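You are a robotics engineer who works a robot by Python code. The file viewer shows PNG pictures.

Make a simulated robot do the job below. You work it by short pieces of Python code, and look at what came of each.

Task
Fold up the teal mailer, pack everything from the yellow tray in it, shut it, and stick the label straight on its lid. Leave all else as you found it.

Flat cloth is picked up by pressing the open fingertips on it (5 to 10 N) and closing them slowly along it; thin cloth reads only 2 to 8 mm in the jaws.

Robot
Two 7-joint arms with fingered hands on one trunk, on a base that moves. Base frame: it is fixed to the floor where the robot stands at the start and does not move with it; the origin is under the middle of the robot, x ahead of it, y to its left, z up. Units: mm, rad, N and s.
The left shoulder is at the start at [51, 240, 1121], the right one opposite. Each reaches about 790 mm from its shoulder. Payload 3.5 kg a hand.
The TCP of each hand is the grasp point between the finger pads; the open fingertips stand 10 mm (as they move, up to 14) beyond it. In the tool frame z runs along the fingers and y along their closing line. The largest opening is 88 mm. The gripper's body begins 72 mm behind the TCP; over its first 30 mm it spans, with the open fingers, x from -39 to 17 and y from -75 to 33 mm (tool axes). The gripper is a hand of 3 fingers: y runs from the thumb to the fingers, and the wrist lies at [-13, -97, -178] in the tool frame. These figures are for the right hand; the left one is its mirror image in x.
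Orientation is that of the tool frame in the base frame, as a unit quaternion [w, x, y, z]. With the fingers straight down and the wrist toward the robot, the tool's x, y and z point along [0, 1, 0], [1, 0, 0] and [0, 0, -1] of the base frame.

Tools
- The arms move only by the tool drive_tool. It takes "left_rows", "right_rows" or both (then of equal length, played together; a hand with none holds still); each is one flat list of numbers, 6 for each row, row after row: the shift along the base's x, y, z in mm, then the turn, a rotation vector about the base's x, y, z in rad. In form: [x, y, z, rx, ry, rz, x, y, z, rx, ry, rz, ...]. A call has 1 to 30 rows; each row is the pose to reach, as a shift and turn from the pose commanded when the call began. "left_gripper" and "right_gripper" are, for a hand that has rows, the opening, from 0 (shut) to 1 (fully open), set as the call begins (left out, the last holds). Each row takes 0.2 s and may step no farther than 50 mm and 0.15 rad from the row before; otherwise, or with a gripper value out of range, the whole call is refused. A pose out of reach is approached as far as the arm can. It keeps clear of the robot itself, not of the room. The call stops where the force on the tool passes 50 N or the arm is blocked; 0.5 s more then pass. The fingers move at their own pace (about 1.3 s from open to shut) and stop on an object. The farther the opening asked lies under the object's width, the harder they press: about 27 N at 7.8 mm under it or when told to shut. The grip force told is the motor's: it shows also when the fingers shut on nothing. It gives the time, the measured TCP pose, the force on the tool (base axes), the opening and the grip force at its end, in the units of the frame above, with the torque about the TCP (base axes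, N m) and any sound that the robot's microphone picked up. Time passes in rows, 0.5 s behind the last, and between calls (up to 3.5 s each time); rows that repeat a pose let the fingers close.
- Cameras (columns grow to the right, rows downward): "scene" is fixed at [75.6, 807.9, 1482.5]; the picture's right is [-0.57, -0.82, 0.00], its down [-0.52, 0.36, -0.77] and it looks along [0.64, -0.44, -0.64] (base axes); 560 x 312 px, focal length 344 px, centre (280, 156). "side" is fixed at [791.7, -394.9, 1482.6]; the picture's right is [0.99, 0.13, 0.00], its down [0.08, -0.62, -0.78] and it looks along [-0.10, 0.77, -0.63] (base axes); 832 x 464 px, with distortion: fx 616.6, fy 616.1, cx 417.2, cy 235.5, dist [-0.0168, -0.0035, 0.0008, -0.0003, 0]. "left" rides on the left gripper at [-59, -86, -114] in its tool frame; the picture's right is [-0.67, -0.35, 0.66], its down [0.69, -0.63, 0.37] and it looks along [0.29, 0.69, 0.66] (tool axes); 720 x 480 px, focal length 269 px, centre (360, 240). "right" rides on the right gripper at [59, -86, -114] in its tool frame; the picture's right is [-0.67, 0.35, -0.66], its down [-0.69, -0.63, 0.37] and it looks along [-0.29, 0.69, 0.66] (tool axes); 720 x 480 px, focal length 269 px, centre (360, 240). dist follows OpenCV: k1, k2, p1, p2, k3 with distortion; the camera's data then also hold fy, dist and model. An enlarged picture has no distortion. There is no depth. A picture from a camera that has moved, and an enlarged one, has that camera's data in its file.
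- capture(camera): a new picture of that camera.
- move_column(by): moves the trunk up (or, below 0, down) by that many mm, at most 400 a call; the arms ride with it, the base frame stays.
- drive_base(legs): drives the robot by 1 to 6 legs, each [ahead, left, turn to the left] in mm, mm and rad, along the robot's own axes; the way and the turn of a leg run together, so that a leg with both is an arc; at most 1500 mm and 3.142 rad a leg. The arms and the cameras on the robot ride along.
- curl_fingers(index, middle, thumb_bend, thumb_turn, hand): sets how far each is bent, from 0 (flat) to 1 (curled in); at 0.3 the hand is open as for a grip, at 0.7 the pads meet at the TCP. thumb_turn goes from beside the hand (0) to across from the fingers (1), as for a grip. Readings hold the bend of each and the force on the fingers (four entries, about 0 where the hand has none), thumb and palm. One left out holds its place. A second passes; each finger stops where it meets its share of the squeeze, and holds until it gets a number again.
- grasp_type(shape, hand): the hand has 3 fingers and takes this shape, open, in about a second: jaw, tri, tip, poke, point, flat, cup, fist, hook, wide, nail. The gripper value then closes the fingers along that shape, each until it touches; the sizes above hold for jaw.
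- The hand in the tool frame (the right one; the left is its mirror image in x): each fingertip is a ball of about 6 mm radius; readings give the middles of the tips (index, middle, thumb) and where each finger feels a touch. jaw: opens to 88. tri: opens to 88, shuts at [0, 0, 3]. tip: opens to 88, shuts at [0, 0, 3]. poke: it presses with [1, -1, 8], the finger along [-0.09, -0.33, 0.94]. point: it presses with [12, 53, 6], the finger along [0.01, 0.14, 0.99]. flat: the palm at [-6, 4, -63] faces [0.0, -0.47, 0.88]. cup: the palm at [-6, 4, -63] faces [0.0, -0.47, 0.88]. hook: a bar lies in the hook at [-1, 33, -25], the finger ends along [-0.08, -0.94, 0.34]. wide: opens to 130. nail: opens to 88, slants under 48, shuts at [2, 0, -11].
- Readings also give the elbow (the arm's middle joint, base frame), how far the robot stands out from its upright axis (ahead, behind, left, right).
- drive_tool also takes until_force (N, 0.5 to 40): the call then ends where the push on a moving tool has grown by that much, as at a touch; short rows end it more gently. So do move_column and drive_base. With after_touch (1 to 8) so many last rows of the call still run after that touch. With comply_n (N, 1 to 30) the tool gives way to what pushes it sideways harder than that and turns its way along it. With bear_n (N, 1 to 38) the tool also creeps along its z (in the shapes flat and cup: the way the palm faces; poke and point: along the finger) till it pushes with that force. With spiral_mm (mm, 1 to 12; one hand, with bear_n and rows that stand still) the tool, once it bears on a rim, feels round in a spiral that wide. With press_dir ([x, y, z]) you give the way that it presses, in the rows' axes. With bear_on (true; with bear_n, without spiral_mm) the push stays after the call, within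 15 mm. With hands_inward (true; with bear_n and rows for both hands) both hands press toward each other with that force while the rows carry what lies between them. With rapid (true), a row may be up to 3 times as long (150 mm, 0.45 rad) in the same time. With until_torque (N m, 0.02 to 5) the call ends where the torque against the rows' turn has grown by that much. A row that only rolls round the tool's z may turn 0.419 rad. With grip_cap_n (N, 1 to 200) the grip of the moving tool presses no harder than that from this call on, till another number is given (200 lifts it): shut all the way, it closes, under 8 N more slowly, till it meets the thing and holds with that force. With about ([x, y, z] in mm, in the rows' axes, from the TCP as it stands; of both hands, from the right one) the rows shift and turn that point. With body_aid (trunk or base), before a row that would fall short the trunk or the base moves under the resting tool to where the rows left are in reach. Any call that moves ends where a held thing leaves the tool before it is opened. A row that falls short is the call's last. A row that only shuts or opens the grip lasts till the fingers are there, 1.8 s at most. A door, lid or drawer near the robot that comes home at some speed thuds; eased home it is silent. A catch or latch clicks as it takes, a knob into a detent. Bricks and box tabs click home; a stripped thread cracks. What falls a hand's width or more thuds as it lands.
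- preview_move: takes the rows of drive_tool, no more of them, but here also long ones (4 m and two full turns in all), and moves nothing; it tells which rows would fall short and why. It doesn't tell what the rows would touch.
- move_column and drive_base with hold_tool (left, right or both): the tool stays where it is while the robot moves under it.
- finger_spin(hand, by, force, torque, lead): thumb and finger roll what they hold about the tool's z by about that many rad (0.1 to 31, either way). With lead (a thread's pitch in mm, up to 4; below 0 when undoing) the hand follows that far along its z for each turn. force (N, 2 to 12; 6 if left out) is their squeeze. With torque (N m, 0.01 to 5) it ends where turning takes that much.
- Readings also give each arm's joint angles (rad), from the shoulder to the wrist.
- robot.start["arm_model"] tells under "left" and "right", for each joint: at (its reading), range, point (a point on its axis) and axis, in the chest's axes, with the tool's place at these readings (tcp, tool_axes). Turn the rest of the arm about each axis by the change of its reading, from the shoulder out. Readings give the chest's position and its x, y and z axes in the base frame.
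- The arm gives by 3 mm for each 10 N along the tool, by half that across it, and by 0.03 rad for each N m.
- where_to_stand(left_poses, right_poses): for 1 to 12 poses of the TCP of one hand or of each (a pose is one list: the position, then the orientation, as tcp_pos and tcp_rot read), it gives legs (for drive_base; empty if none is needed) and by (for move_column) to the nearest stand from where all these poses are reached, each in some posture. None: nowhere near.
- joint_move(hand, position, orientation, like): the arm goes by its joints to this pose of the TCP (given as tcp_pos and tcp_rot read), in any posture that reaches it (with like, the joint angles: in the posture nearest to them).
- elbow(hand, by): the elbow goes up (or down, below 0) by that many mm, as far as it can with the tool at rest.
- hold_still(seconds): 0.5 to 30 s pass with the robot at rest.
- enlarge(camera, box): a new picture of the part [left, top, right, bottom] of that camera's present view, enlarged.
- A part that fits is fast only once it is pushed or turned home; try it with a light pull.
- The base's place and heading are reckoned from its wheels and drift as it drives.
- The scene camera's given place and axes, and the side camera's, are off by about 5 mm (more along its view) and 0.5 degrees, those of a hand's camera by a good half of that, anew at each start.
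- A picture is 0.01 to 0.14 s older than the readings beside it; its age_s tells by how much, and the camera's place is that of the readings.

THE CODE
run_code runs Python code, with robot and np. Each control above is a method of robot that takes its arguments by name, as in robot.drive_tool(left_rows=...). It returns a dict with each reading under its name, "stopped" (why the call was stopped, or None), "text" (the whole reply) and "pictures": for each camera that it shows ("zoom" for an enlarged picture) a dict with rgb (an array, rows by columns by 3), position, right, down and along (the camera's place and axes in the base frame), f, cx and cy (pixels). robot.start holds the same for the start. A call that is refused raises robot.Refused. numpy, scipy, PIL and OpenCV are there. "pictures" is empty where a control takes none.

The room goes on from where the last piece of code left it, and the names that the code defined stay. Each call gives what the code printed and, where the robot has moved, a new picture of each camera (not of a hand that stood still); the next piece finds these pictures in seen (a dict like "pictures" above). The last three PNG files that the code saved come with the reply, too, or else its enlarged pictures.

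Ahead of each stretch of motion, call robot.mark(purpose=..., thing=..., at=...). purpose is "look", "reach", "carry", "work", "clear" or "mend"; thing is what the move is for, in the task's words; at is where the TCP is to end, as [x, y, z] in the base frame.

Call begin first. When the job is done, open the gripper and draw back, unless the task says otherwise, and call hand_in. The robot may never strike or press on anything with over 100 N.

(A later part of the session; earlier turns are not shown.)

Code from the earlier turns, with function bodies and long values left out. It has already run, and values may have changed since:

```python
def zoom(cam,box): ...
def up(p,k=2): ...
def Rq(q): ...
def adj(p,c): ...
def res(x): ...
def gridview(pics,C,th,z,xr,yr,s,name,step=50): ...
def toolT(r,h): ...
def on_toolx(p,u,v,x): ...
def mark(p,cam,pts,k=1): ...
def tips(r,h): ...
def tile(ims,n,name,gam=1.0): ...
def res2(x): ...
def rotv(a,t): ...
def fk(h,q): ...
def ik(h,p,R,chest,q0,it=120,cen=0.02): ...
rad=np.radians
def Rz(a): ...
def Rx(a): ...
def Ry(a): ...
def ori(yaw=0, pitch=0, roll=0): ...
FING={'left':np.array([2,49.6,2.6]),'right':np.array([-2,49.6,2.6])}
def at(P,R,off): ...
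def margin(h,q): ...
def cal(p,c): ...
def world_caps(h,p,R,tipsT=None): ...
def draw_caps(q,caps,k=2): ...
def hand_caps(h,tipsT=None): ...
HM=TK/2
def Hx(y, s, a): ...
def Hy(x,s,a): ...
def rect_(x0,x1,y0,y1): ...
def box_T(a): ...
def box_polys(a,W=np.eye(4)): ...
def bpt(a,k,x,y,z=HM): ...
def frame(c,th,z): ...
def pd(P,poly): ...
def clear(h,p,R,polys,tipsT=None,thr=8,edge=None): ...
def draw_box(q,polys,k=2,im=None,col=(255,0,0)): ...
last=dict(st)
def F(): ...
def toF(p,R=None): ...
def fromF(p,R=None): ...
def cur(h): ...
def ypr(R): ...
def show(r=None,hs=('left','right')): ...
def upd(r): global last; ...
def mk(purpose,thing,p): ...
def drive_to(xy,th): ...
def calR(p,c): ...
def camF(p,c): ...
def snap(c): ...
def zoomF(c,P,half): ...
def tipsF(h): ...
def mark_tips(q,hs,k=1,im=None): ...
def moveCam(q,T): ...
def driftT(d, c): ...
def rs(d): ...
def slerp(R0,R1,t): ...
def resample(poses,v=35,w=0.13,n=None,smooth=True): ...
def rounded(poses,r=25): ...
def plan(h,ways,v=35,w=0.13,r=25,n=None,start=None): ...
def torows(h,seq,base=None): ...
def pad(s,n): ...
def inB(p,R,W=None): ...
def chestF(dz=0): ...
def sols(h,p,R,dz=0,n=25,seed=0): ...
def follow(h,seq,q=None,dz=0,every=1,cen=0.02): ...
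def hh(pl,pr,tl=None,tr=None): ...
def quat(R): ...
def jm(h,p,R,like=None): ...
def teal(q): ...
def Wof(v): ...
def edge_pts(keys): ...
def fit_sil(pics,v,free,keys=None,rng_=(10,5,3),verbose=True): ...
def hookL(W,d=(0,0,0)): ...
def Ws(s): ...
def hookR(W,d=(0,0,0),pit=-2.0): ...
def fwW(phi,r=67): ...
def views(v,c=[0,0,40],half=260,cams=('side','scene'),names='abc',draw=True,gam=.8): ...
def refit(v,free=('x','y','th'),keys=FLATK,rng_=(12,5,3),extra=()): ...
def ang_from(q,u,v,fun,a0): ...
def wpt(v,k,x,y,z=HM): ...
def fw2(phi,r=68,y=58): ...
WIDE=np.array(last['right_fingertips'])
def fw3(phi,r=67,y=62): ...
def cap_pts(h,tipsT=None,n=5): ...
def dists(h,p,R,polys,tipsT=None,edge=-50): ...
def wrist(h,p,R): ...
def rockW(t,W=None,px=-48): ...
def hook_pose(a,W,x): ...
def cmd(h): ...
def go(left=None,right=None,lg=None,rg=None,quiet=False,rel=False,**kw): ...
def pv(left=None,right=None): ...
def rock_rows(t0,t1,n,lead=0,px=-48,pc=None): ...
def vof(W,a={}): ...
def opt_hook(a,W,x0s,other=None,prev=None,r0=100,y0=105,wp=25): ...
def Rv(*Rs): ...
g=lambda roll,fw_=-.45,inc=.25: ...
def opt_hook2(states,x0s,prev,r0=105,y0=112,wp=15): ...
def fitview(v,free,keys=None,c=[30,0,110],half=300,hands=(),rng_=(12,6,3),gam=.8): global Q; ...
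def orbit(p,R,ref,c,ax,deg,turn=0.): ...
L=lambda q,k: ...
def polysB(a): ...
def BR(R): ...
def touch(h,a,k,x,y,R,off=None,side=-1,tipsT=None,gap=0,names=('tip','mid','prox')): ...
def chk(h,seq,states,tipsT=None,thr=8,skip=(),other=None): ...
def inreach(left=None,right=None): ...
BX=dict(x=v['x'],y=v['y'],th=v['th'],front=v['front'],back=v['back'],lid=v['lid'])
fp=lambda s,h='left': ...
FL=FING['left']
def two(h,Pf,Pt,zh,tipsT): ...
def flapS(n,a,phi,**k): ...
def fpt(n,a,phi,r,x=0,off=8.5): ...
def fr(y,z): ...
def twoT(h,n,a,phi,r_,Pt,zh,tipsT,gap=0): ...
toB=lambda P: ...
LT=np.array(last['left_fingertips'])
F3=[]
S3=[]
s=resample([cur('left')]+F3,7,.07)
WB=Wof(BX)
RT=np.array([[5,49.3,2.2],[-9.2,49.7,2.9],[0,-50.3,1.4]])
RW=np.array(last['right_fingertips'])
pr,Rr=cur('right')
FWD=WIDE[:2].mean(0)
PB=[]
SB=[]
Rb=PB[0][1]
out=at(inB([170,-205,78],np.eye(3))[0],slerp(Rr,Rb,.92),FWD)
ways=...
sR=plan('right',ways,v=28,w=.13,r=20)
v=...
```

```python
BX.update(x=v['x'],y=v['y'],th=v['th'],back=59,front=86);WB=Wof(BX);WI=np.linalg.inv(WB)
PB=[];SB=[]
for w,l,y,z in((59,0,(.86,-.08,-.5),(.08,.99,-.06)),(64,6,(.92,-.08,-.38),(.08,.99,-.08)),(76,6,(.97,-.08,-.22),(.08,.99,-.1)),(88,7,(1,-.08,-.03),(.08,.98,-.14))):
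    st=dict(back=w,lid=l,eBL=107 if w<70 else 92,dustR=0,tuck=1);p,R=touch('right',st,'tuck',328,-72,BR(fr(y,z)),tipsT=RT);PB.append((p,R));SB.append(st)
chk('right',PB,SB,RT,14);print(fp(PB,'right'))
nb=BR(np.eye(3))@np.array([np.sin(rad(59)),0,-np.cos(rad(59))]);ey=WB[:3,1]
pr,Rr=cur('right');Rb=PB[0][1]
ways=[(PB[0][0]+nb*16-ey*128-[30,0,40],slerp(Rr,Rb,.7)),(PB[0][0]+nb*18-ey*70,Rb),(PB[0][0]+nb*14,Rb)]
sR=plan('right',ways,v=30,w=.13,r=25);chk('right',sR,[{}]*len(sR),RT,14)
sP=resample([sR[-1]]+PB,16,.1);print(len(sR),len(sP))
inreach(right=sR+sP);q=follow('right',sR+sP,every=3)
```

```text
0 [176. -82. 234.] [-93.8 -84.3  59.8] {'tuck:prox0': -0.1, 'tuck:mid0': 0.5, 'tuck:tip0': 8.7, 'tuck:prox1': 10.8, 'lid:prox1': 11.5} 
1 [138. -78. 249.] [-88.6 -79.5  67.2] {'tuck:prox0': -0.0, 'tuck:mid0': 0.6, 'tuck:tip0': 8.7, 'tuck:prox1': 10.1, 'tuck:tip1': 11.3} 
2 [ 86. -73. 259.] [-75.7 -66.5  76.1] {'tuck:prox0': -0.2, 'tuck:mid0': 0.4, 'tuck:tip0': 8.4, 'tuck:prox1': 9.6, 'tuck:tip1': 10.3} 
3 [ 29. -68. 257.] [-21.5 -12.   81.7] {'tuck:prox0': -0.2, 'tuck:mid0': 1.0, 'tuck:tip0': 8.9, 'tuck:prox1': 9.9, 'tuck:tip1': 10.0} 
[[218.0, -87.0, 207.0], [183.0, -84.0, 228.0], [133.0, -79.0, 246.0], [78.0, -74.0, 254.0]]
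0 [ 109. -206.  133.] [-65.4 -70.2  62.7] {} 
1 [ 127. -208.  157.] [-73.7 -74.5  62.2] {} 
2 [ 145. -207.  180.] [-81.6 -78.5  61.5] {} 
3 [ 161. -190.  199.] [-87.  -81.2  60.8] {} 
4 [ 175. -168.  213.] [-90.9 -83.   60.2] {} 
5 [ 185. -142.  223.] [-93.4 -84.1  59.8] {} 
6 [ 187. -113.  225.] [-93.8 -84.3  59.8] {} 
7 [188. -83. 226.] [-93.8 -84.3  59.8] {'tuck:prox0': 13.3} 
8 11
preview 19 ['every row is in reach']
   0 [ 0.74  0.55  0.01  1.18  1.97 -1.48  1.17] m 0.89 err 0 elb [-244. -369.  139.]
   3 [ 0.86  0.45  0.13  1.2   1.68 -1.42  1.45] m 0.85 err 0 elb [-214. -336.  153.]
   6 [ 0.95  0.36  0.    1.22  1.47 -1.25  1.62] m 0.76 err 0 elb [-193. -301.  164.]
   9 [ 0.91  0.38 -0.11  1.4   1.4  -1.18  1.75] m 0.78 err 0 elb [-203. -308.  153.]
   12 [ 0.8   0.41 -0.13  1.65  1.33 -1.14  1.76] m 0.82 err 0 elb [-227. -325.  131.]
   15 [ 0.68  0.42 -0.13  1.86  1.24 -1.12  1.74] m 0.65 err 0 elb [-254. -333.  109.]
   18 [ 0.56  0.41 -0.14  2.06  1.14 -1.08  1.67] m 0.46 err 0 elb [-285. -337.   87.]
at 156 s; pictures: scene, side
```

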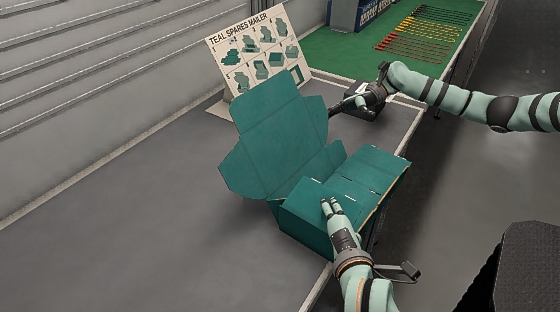

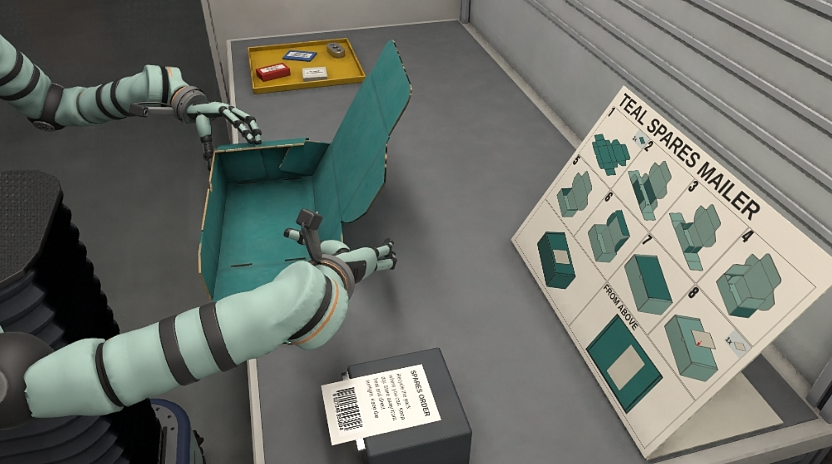

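```python
PB=[];SB=[]
def nrm(w): return np.array([np.sin(rad(w)),0,-np.cos(rad(w))])
for w,l in((59,0),(62,7),(74,6),(88,7)):
    n_=nrm(w+l);st=dict(back=w,lid=l,eBL=107 if w<70 else 92,dustR=0,tuck=1);p,R=touch('right',st,'tuck',328,-76,BR(fr(n_+[0,.22,0],np.array([0,1,-.05])-.22*n_)),tipsT=RT);PB.append((p,R));SB.append(st)
chk('right',PB,SB,RT,10);Rb=PB[0][1]
ways=[(PB[0][0]+nb*12-ey*118-[30,0,40],slerp(Rr,Rb,.7)),(PB[0][0]+nb*16-ey*62,Rb),(PB[0][0]+nb*12,Rb)]
sR=plan('right',ways,v=30,w=.13,r=25);chk('right',sR,[{}]*len(sR),RT,10)
sP=resample([sR[-1]]+PB[:3],14,.1)
if inreach(right=sR+sP):
    mk('reach','lid of the teal mailer',sR[-1][0]);r=go(right=sR,rg=.68,quiet=True)
    mk('work','back wall of the teal mailer',sP[-1][0]);r=go(right=sP)
    v=fitview({**BX,'back':74,'lid':6,'eBL':95},['x','y','th','front','back','lid'],['floor','outR','inR','front','eFR','back','lid','tuck','dustR','dustL','eBR'],c=[20,0,90],half=350,hands=('right',),rng_=(12,6,3))
```

```text
0 [166. -99. 239.] [-90.4 -98.4  59.4] {'tuck:mid0': -0.2, 'tuck:tip0': 0.3, 'tuck:tip1': 0.4, 'tuck:prox0': 2.0, 'tuck:mid1': 8.3} 
1 [133. -96. 248.] [-87.8 -95.6  69.4] {'tuck:mid0': -0.2, 'tuck:tip0': 0.2, 'tuck:tip1': 0.4, 'tuck:prox0': 2.0, 'tuck:mid1': 8.3} 
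2 [ 83. -92. 256.] [-79.  -86.6  80.2] {'tuck:mid0': -0.2, 'tuck:tip0': 0.2, 'tuck:tip1': 0.4, 'tuck:prox0': 1.9, 'tuck:mid1': 8.3} 
3 [ 18. -86. 250.] [59.  51.8 83.8] {'tuck:mid0': -0.2, 'tuck:tip0': 0.2, 'tuck:tip1': 0.4, 'tuck:prox0': 1.9, 'tuck:mid1': 8.3} 
0 [ 105. -208.  134.] [-64.4 -73.   62.9] {} 
1 [ 118. -212.  159.] [-71.8 -80.3  62.5] {} 
2 [ 132. -214.  184.] [-78.8 -87.1  61.8] {} 
3 [ 147. -201.  204.] [-84.1 -92.2  60.9] {} 
4 [ 162. -181.  218.] [-87.5 -95.6  60.2] {} 
5 [ 173. -157.  229.] [-89.9 -97.9  59.6] {} 
6 [ 176. -129.  232.] [-90.4 -98.4  59.4] {} 
7 [ 177. -100.  233.] [-90.4 -98.4  59.4] {} 
preview 15 ['every row is in reach']
rows 8 ['left_touch: [-, [12.0, 51.1, 9.3], -]']
rows 7 ['left_touch: [-, [12.6, 51.1, 8.9], -]']
t 160.4 stopped: None {}
  left tcp [-40.3  92.2  84.8] ypr [-42.6  40.3 -29. ] F [0.7 1.4 1.2] w 85.2 gf 0.0 ff [0.0, 2.1, 0.0, 0.0, 0.3, 0.0] q [ 0.19  0.57 -0.29  2.09  1.24 -0.7   0.26]
     tips [[(-4.8), (73.7), (113.6)], [(4.3), (81.4), (107.0)], [(-78.5), (105.6), (55.7)]]
  right tcp [ 83.9 -91.7 254.9] ypr [-78.2 -85.7  80.6] F [ 0.4 -0.3  0.5] w 88.5 gf 0.1 ff [0.2, 0.0, 0.1, 0.0, 0.0, 0.0] q [ 0.77  0.6  -0.22  1.56  1.93 -1.    1.18]
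     tips [[(133.8), (-83.6), (251.0)], [(131.1), (-82.6), (238.0)], [(34.6), (-96.9), (262.7)]]
{'x': 3.01, 'y': 4.57, 'th': -5.33, 'front': 84.73, 'back': 78.35, 'lid': 1.4} med 0.71 {'floor': 26, 'outR': 12, 'front': 13, 'eFR': 8, 'back': 29, 'lid': 40, 'tuck': 87, 'dustR': 46, 'dustL': 67, 'eBR': 34, 'inR': 42}
at 160 s; pictures: scene, right, side, a.png, b.png, c.png
```

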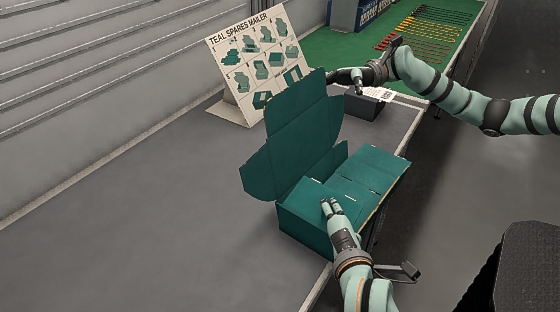

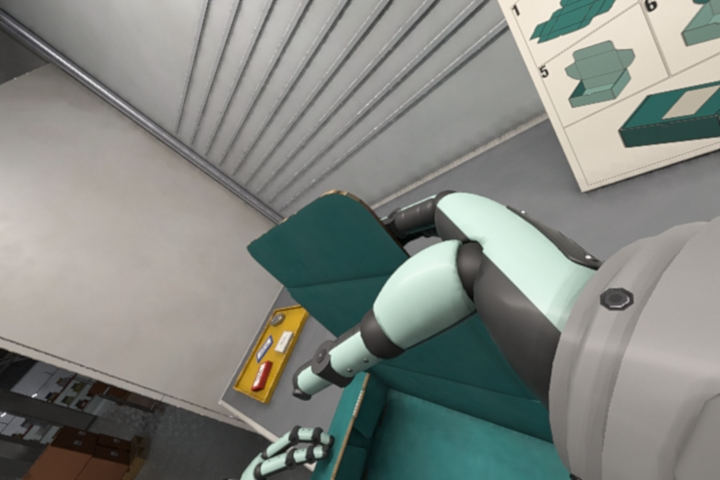

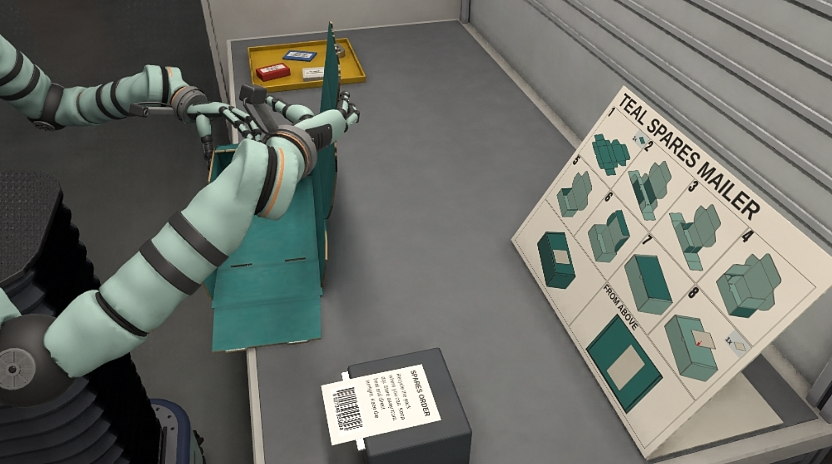

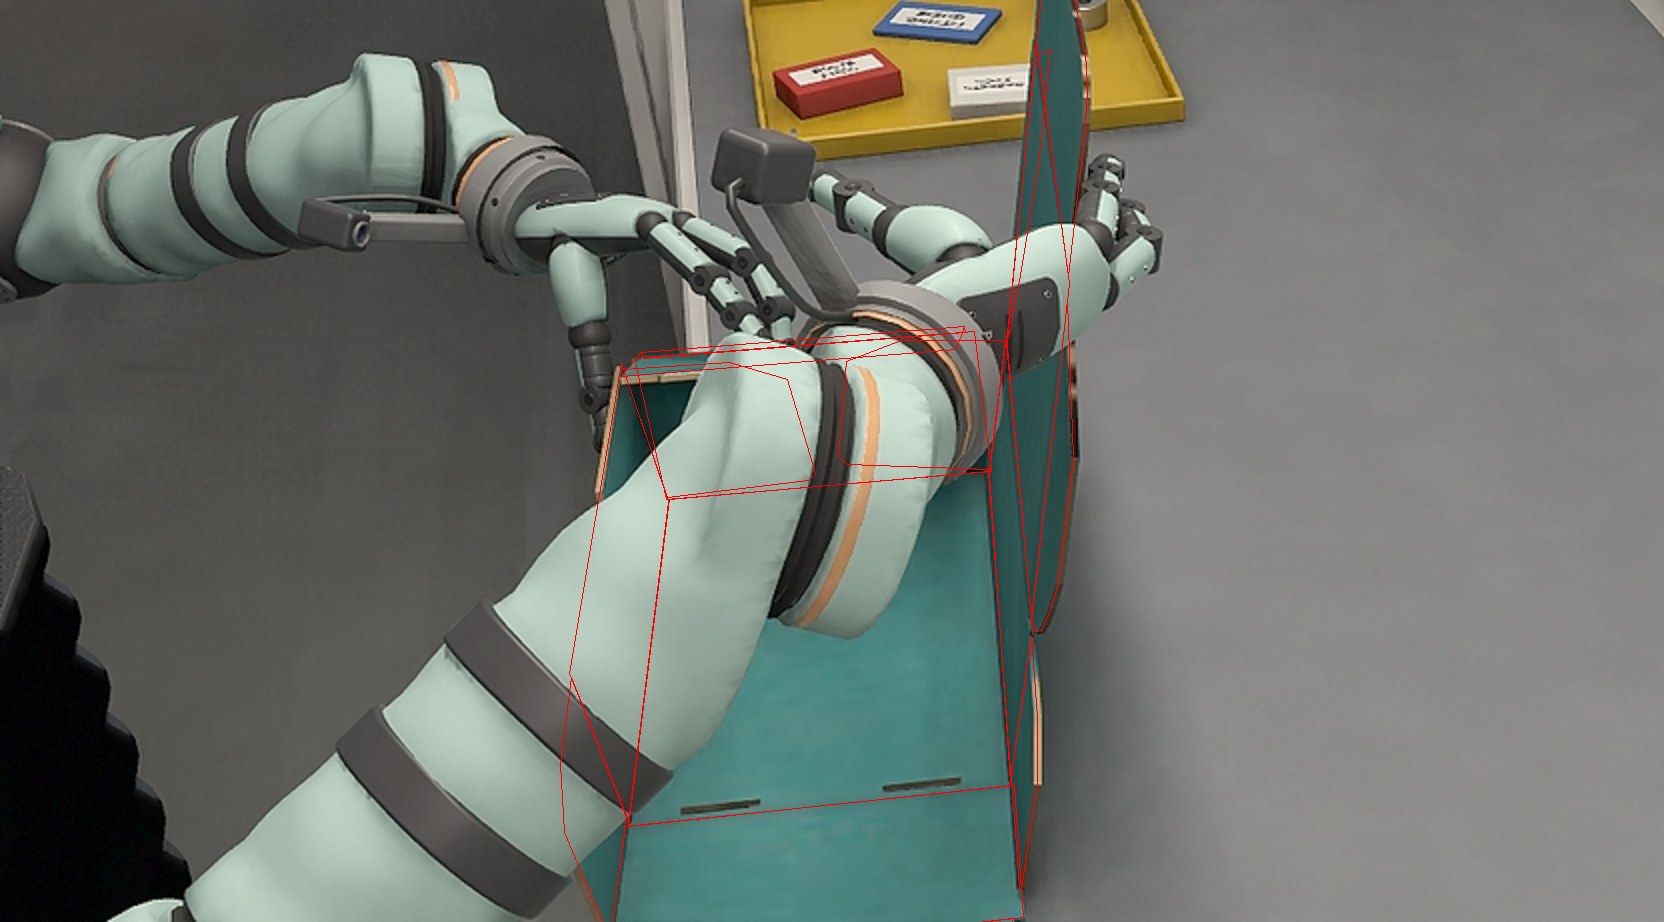

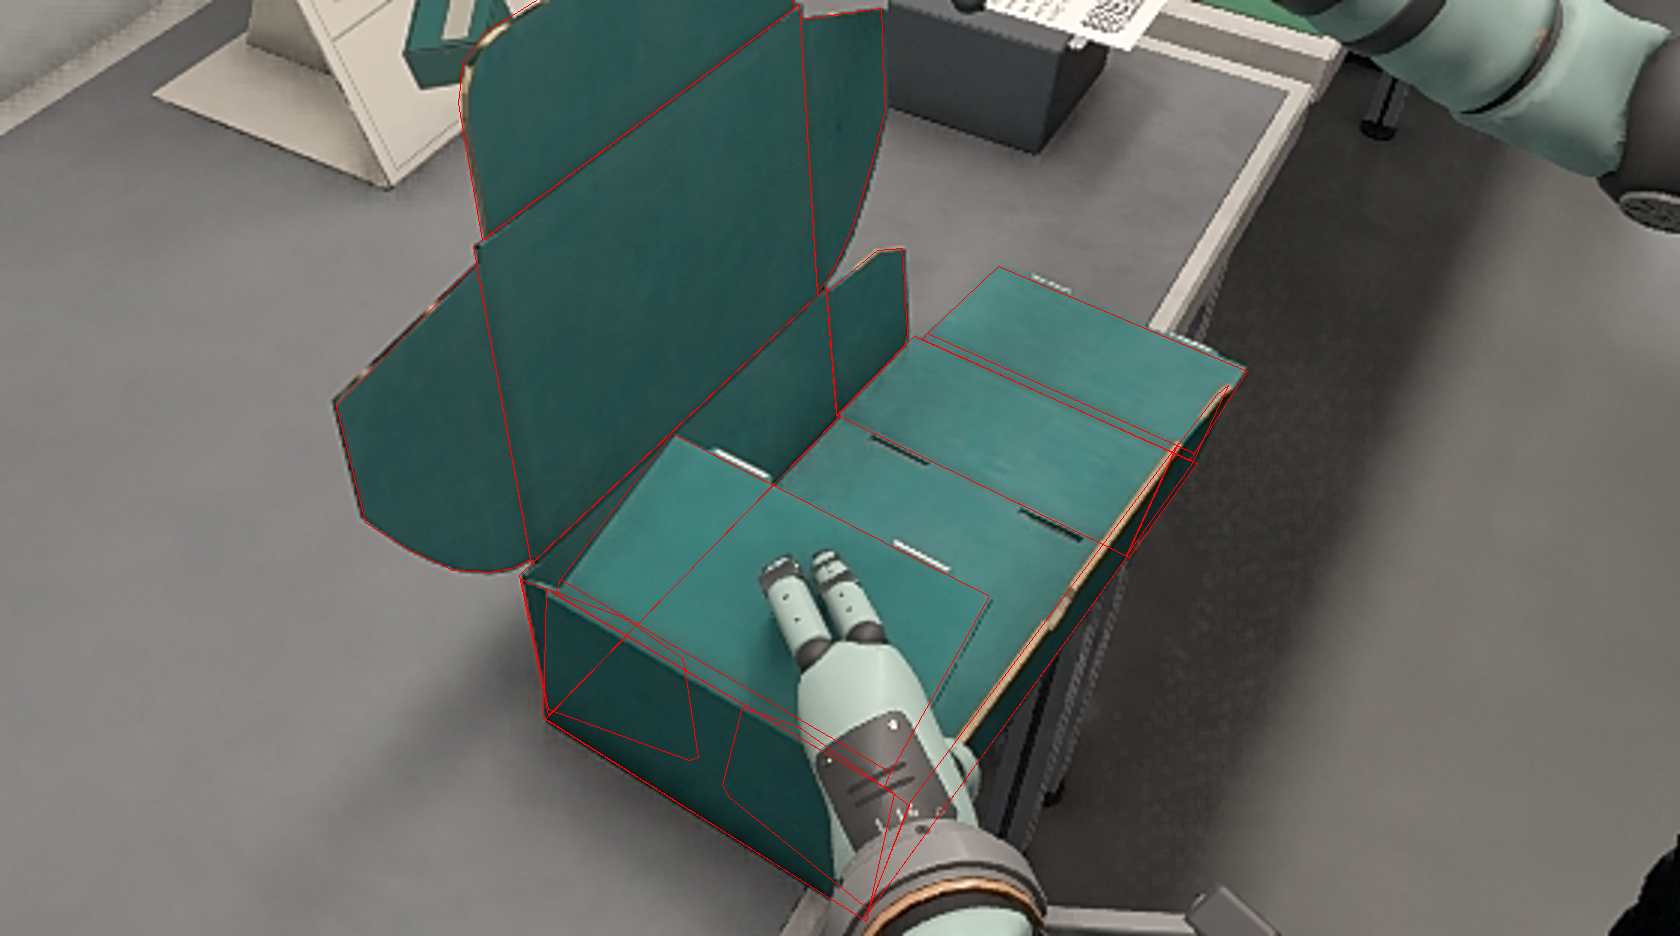

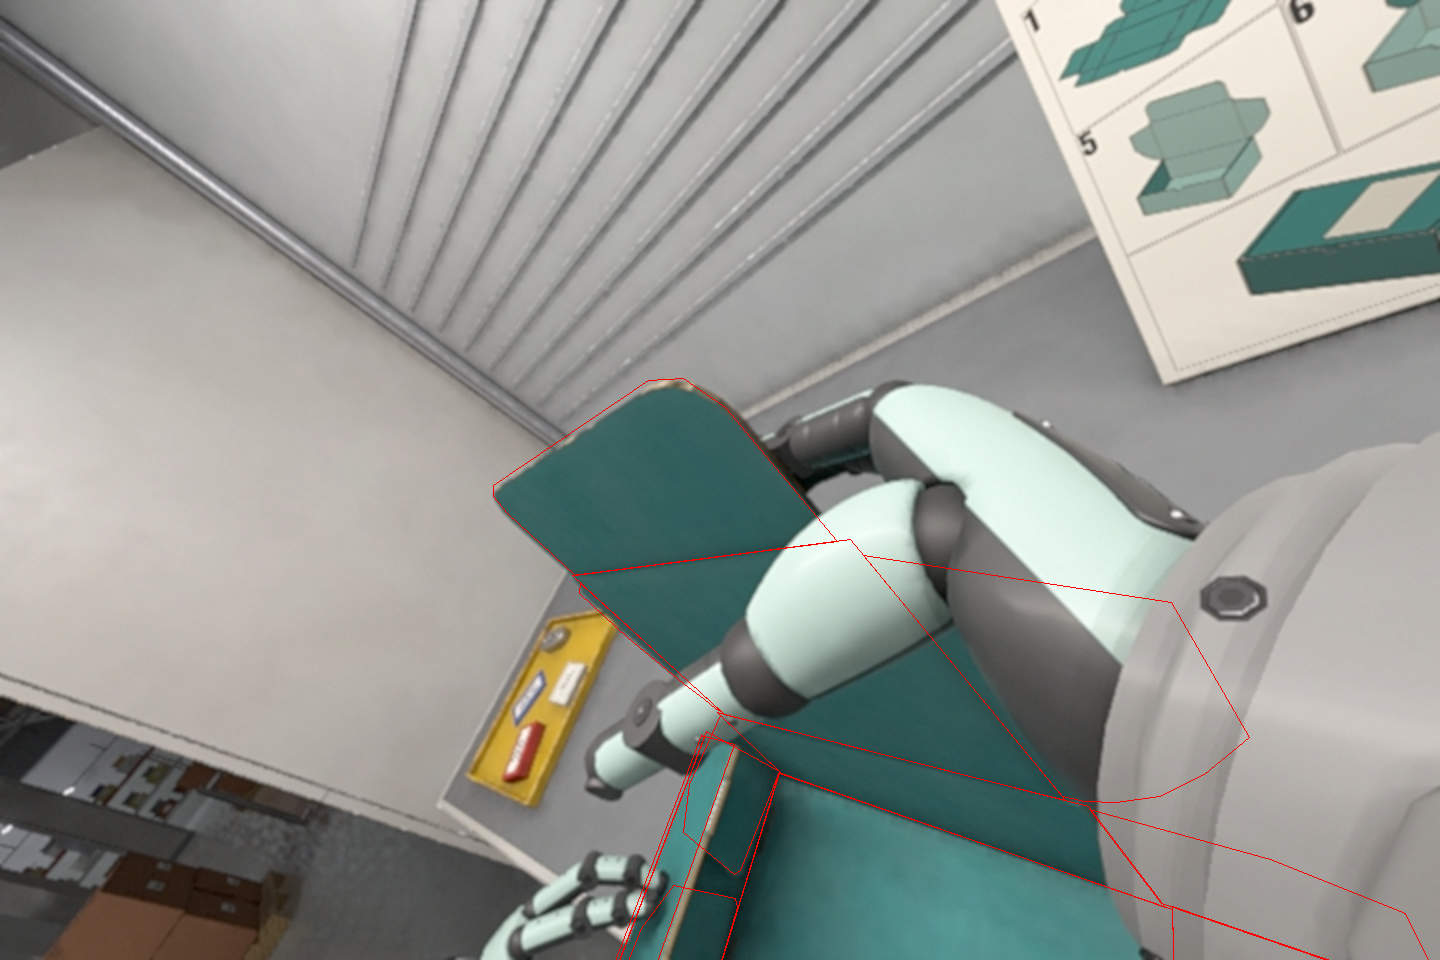

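```python
BX.update(x=2.7,y=4.6,th=-5.25,back=89,lid=1.5,front=88,eFL=90,eBL=90);WB=Wof(BX);WI=np.linalg.inv(WB)
LT=np.array([[-5.2,49.1,2.8],[9,49.2,3.2],[.1,-50,.9]]);RT=np.array(last['right_fingertips'])
def lidpush(w,l):
    n_=nrm(w+l);return touch('right',dict(back=w,lid=l,tuck=1),'tuck',328,-76,BR(fr(n_+[0,.22,0],np.array([0,1,-.05])-.22*n_)),tipsT=RT)
print(lidpush(78.35,1.4)[0].round(1),cur('right')[0].round(1))
sP=resample([cur('right'),lidpush(84,1.6),lidpush(89,2)],12,.1)
def foldpose(phi,r_,ty,tz,zh,fw=88.5,a=90):
    P0,rr,nm=cap_pts('left',LT,7);sel=np.array([s.startswith(('ttip','thumb','thenar')) for s in nm]);poly=polysB(dict(front=fw))['front']
    for X in np.arange(-100,-80,.25):
        p,R=twoT('left','L',a,phi,r_,(X,ty,tz),zh,LT)
        if (pd(P0[sel]@R.T+p,poly)-rr[sel]-HM).min()<0: break
    return p,R
F3=[];S3=[]
for phi,r_,ty,tz,zh in((72,132,93,55,(.18,-.66,-.72)),(88,134,90,54,(.16,-.55,-.82)),(103,137,86,53,(.15,-.42,-.89)),(118,140,82,52,(.15,-.3,-.94))):
    F3.append(foldpose(phi,r_,ty,tz,zh));S3.append(flapS('L',90,phi))
chk('left',F3,S3,LT,6,other=sP[-1]);print([toB(p+R@FL) for p,R in F3],[toB(p+R@LT[2]) for p,R in F3]);print([toB(t) for t in tipsF('left')])
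sL=resample([cur('left'),F3[0]],n=len(sP))
if inreach(left=sL+resample(F3,8,.08),right=sP):
    mk('work','back wall of the teal mailer',sP[-1][0]);r=go(left=sL,right=sP)
    v=fitview({**BX,**flapS('L',90,72)},['x','y','th','front','back','lid'],['floor','outR','inR','front','eFR','back','lid','tuck','dustR','dustL','eBR'],c=[20,30,70],half=260,hands=('right','left'),rng_=(6,3))
```

```text
[ 77.5 -91.7 257.6] [ 83.9 -91.7 254.9]
0 [-36.  93.  84.] [-41.5  41.2 -30.4] {'front:ttip': -0.5, 'inL:tip1': -0.1, 'front:thumb': 2.6, 'inL:tip0': 3.9, 'eFL:thumb': 4.9} 
1 [-34.  87.  78.] [-34.6  30.8 -25.9] {'front:ttip': -0.7, 'inL:tip1': -0.1, 'front:thumb': 1.6, 'inL:tip0': 5.9} 
2 [-32.  82.  71.] [-27.8  21.1 -20.3] {'front:ttip': -0.7, 'front:thumb': -0.1, 'inL:tip1': -0.0} 
3 [-32.  79.  63.] [-21.4  11.7 -14.7] {'front:thumb': -0.7, 'inL:tip1': -0.2, 'front:ttip': 1.4} 
[array([ -5.5,  75.5, 109.5]), array([ 0. , 68. , 97.7]), array([ 4.9, 62.7, 84.5]), array([ 7.1, 61.1, 69.4])] [array([-87.,  93.,  55.]), array([-86.8,  90. ,  54. ]), array([-86.7,  86. ,  53. ]), array([-88.8,  82. ,  52. ])]
[array([-13.8,  68.1, 113.6]), array([ -5.4,  76.7, 107. ]), array([-90.1,  93.2,  55.7])]
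preview 13 ['every row is in reach']
rows 5 ['left_touch: [-, [12.3, 50.1, 8.7], [2.4, -44.7, 2.9]]']
t 161.8 stopped: None {}
  left tcp [-35.8  91.4  84.7] ypr [-42.2  41.5 -30.2] F [-0.9  0.2  2. ] w 79.3 gf 0.1 ff [0.0, 2.2, 0.0, 0.0, 0.3, 0.0] q [ 0.18  0.55 -0.29  2.07  1.24 -0.67  0.26]
     tips [[(0.1), (74.3), (114.0)], [(9.1), (82.0), (107.1)], [(-74.2), (103.4), (55.3)]]
  right tcp [ 29.1 -87.8 252.6] ypr [28.2 21.3 86.9] F [1.2 0.4 0.6] w 89.4 gf 0.1 ff [0.0, 0.0, 0.0, 0.0, 0.0, 0.1] q [ 0.6   0.57 -0.15  1.82  1.83 -0.92  1.08]
     tips [[(77.7), (-79.6), (258.5)], [(78.7), (-79.1), (244.6)], [(-20.9), (-92.6), (251.2)]]
{'x': 4.8, 'y': 4.16, 'th': -5.59, 'front': 83.72, 'back': 88.74, 'lid': 2.92} med 1.34 {'floor': 129, 'front': 87, 'eFR': 51, 'back': 70, 'lid': 83, 'tuck': 93, 'dustR': 44, 'dustL': 78, 'eBR': 33, 'outR': 34, 'inR': 59}
at 164 s; pictures: scene, right, left, side, a.png, b.png, c.png
```

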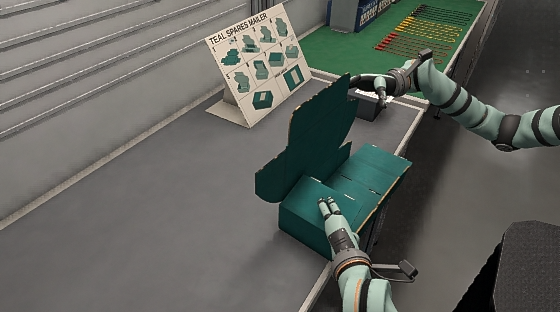

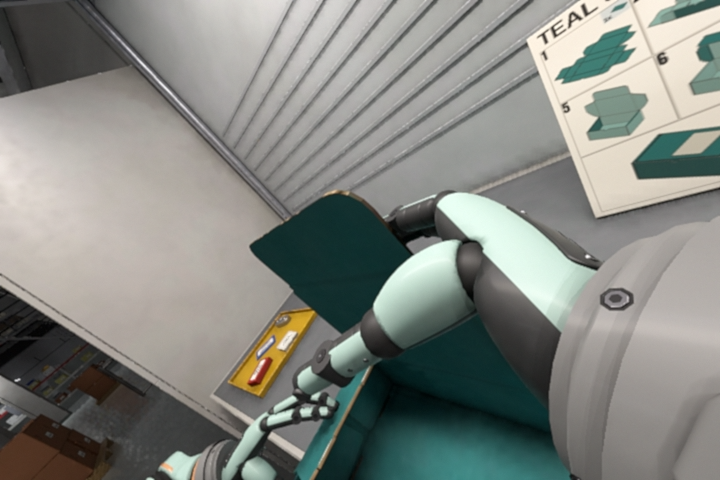

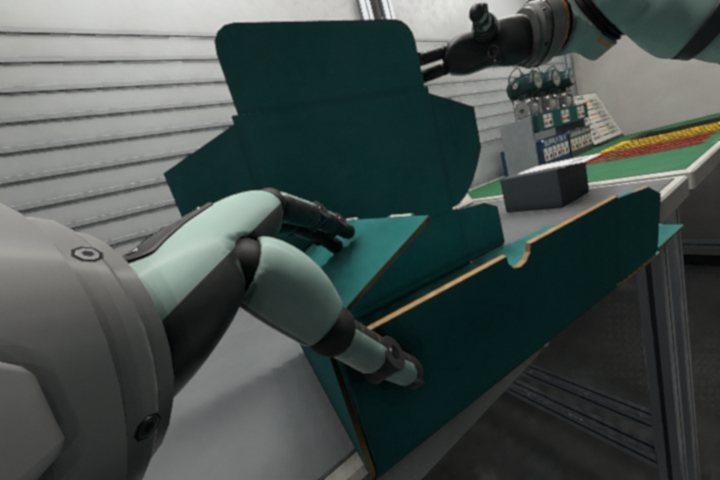

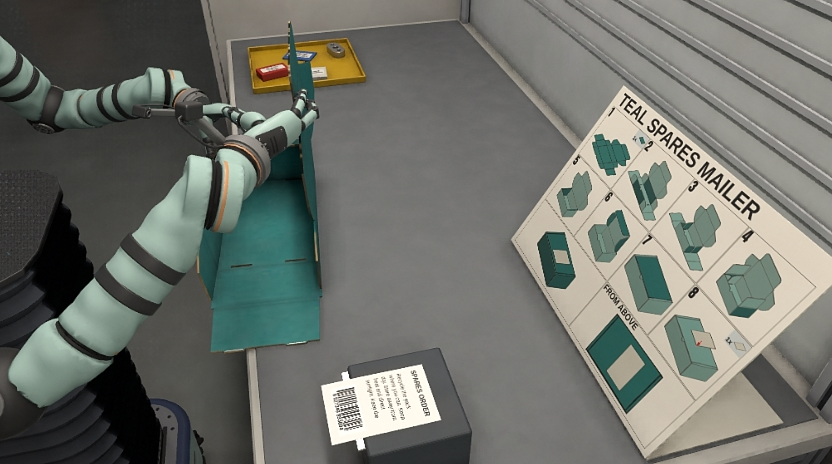

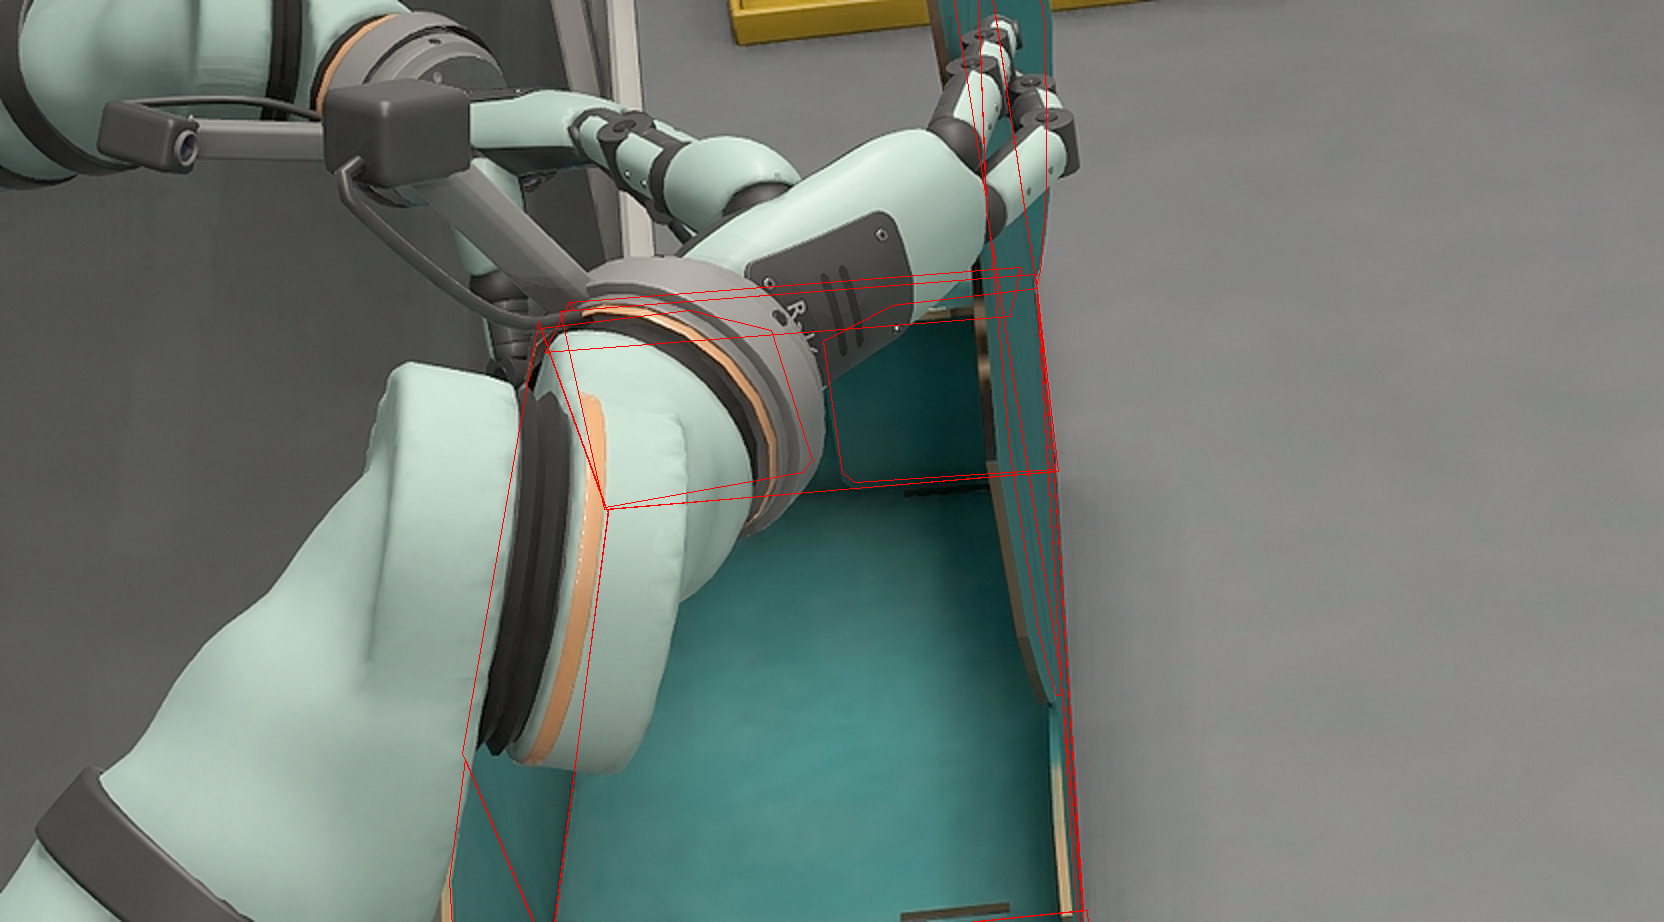

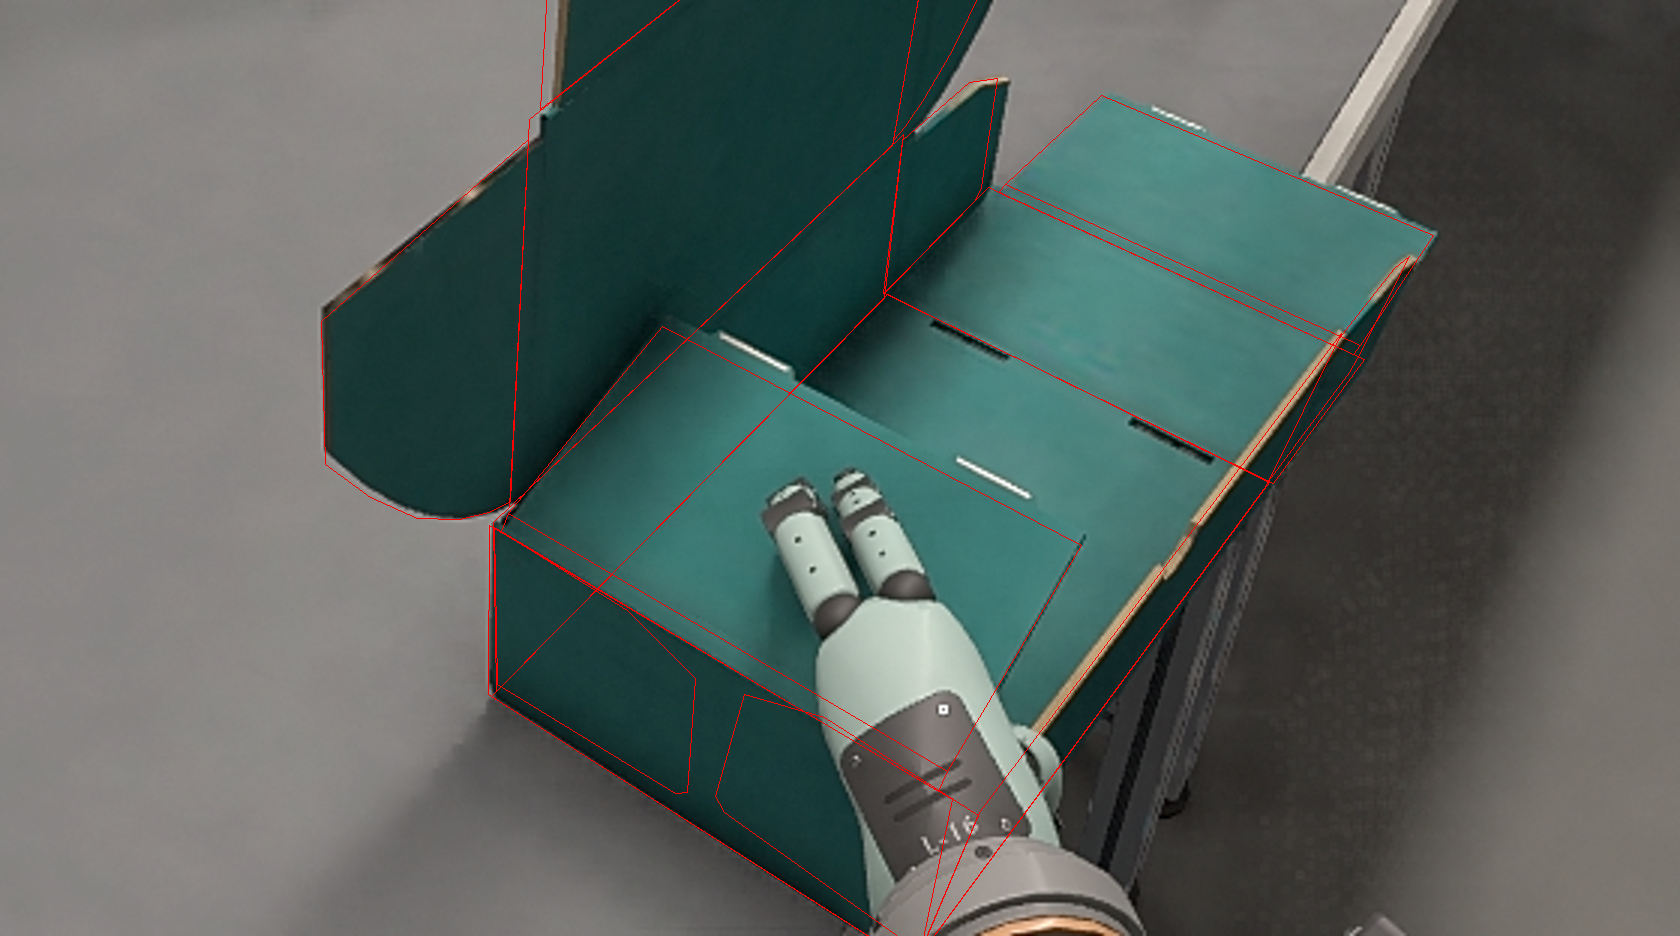

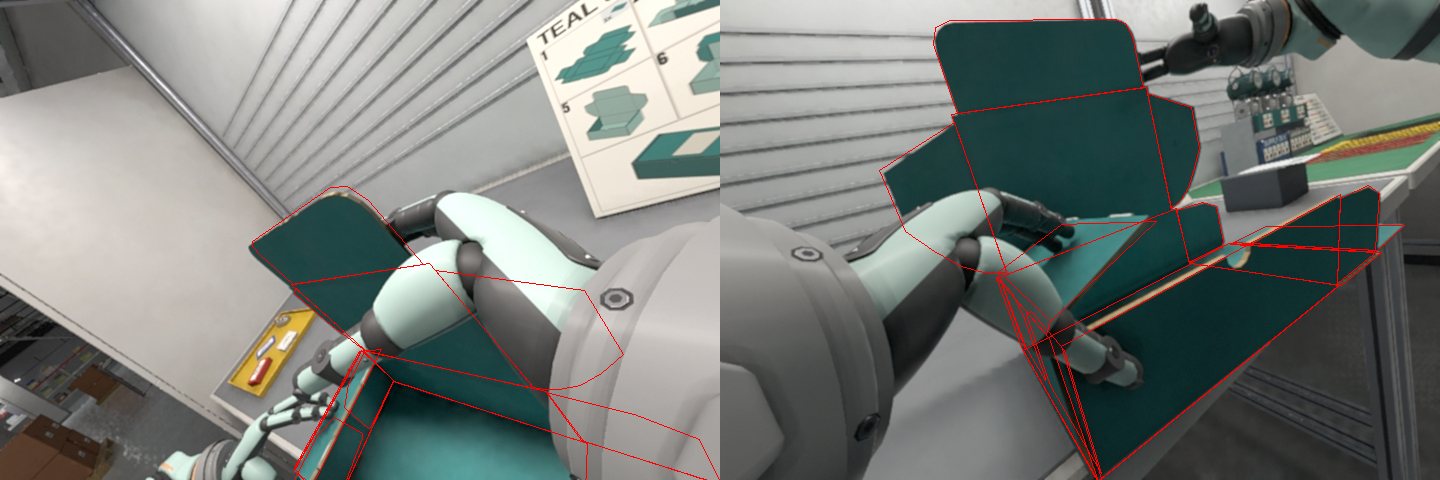

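```python
BX.update(x=4.6,y=4.2,th=-5.7,back=89.5,lid=2.5,front=85);WB=Wof(BX);WI=np.linalg.inv(WB)
F3=[];S3=[]
for phi,r_,ty,tz,zh in((80,133,93,55,(.18,-.62,-.76)),(92,135,94,54,(.17,-.55,-.82)),(105,137,98,53,(.16,-.45,-.88)),(118,139,103,52,(.15,-.35,-.92))):
    F3.append(foldpose(phi,r_,ty,tz,zh,fw=86));S3.append(flapS('L',90,phi))
chk('left',F3,S3,LT,6);print([toB(p+R@FL) for p,R in F3],[toB(p+R@LT[2]) for p,R in F3]);print([toB(t) for t in tipsF('left')])
s=resample([cur('left')]+F3,7,.08)
if inreach(s):
    mk('work','left inner wall of the teal mailer',s[-1][0]);r=go(left=s,until_force=6)
    v=fitview({**BX,**flapS('L',90,116)},['x','y','th','front','back','lid'],['floor','outR','inR','front','eFR','back','lid','tuck','dustR','dustL','eBR'],c=[0,50,50],half=200,hands=('right','left'),rng_=(6,3))
```

```text
0 [-35.  91.  81.] [-39.5  35.7 -28.5] {'front:ttip': -1.1, 'inL:tip1': -0.2, 'front:thumb': 0.6, 'eFL:thumb': 3.4, 'inL:tip0': 5.0} 
1 [-34.  89.  76.] [-36.8  28.1 -25. ] {'front:thumb': -1.2, 'front:ttip': -1.0, 'inL:tip1': -0.2, 'eFL:thumb': 3.4} 
2 [-35.  89.  70.] [-35.1  19.8 -19.6] {'front:thumb': -1.6, 'inL:tip1': -0.0, 'front:ttip': 0.8, 'eFL:thumb': 3.3} 
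3 [-36.  91.  63.] [-34.2  11.8 -14.5] {'front:thumb': -1.5, 'inL:tip1': -0.1, 'front:ttip': 2.2, 'eFL:thumb': 2.6} 
[array([ -5.2,  71.4, 103.9]), array([-2.6, 66.1, 94.4]), array([-2.7, 62.7, 82.6]), array([-4.2, 62. , 69.7])] [array([-89.2,  93. ,  55. ]), array([-89.2,  94. ,  54. ]), array([-91.,  98.,  53.]), array([-93.2, 103. ,  52. ])]
[array([-11.4,  69.3, 114. ]), array([ -3.3,  77.8, 107.1]), array([-88.3,  90.9,  55.3])]
preview 7 ['every row is in reach']
rows 7 ['left_touch: [-, [12.0, 54.2, 8.7], -]']
t 168.2 stopped: None {}
  left tcp [-34.6  90.5  63.1] ypr [-34.3  11.9 -14.5] F [0.2 0.  2.9] w 78.5 gf 0.0 ff [0.0, 2.9, 0.1, 0.0, 0.0, 0.1] q [ 0.48  0.64 -0.44  2.09  1.16 -1.35  0.78]
     tips [[(4.0), (61.0), (72.2)], [(13.2), (70.4), (68.1)], [(-76.2), (115.5), (51.9)]]
  right tcp [ 29.  -88.3 253.7] ypr [29.5 22.5 87. ] F [-0.1  1.3 -0.6] w 89.5 gf 0.0 ff [0.3, 0.0, 0.1, 0.0, 0.1, 0.0] q [ 0.6   0.57 -0.15  1.82  1.83 -0.93  1.09]
     tips [[(77.6), (-80.1), (259.7)], [(78.6), (-79.6), (245.8)], [(-21.0), (-93.2), (252.3)]]
{'x': 6.93, 'y': 2.69, 'th': -6.48, 'front': 85.71, 'back': 88.1, 'lid': 5.08} med 1.45 {'floor': 104, 'front': 80, 'eFR': 48, 'back': 62, 'lid': 77, 'dustR': 33, 'dustL': 65, 'eBR': 24, 'outR': 32, 'inR': 44, 'tuck': 56}
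at 171 s; pictures: scene, left, side, a.png, b.png, c.png
```

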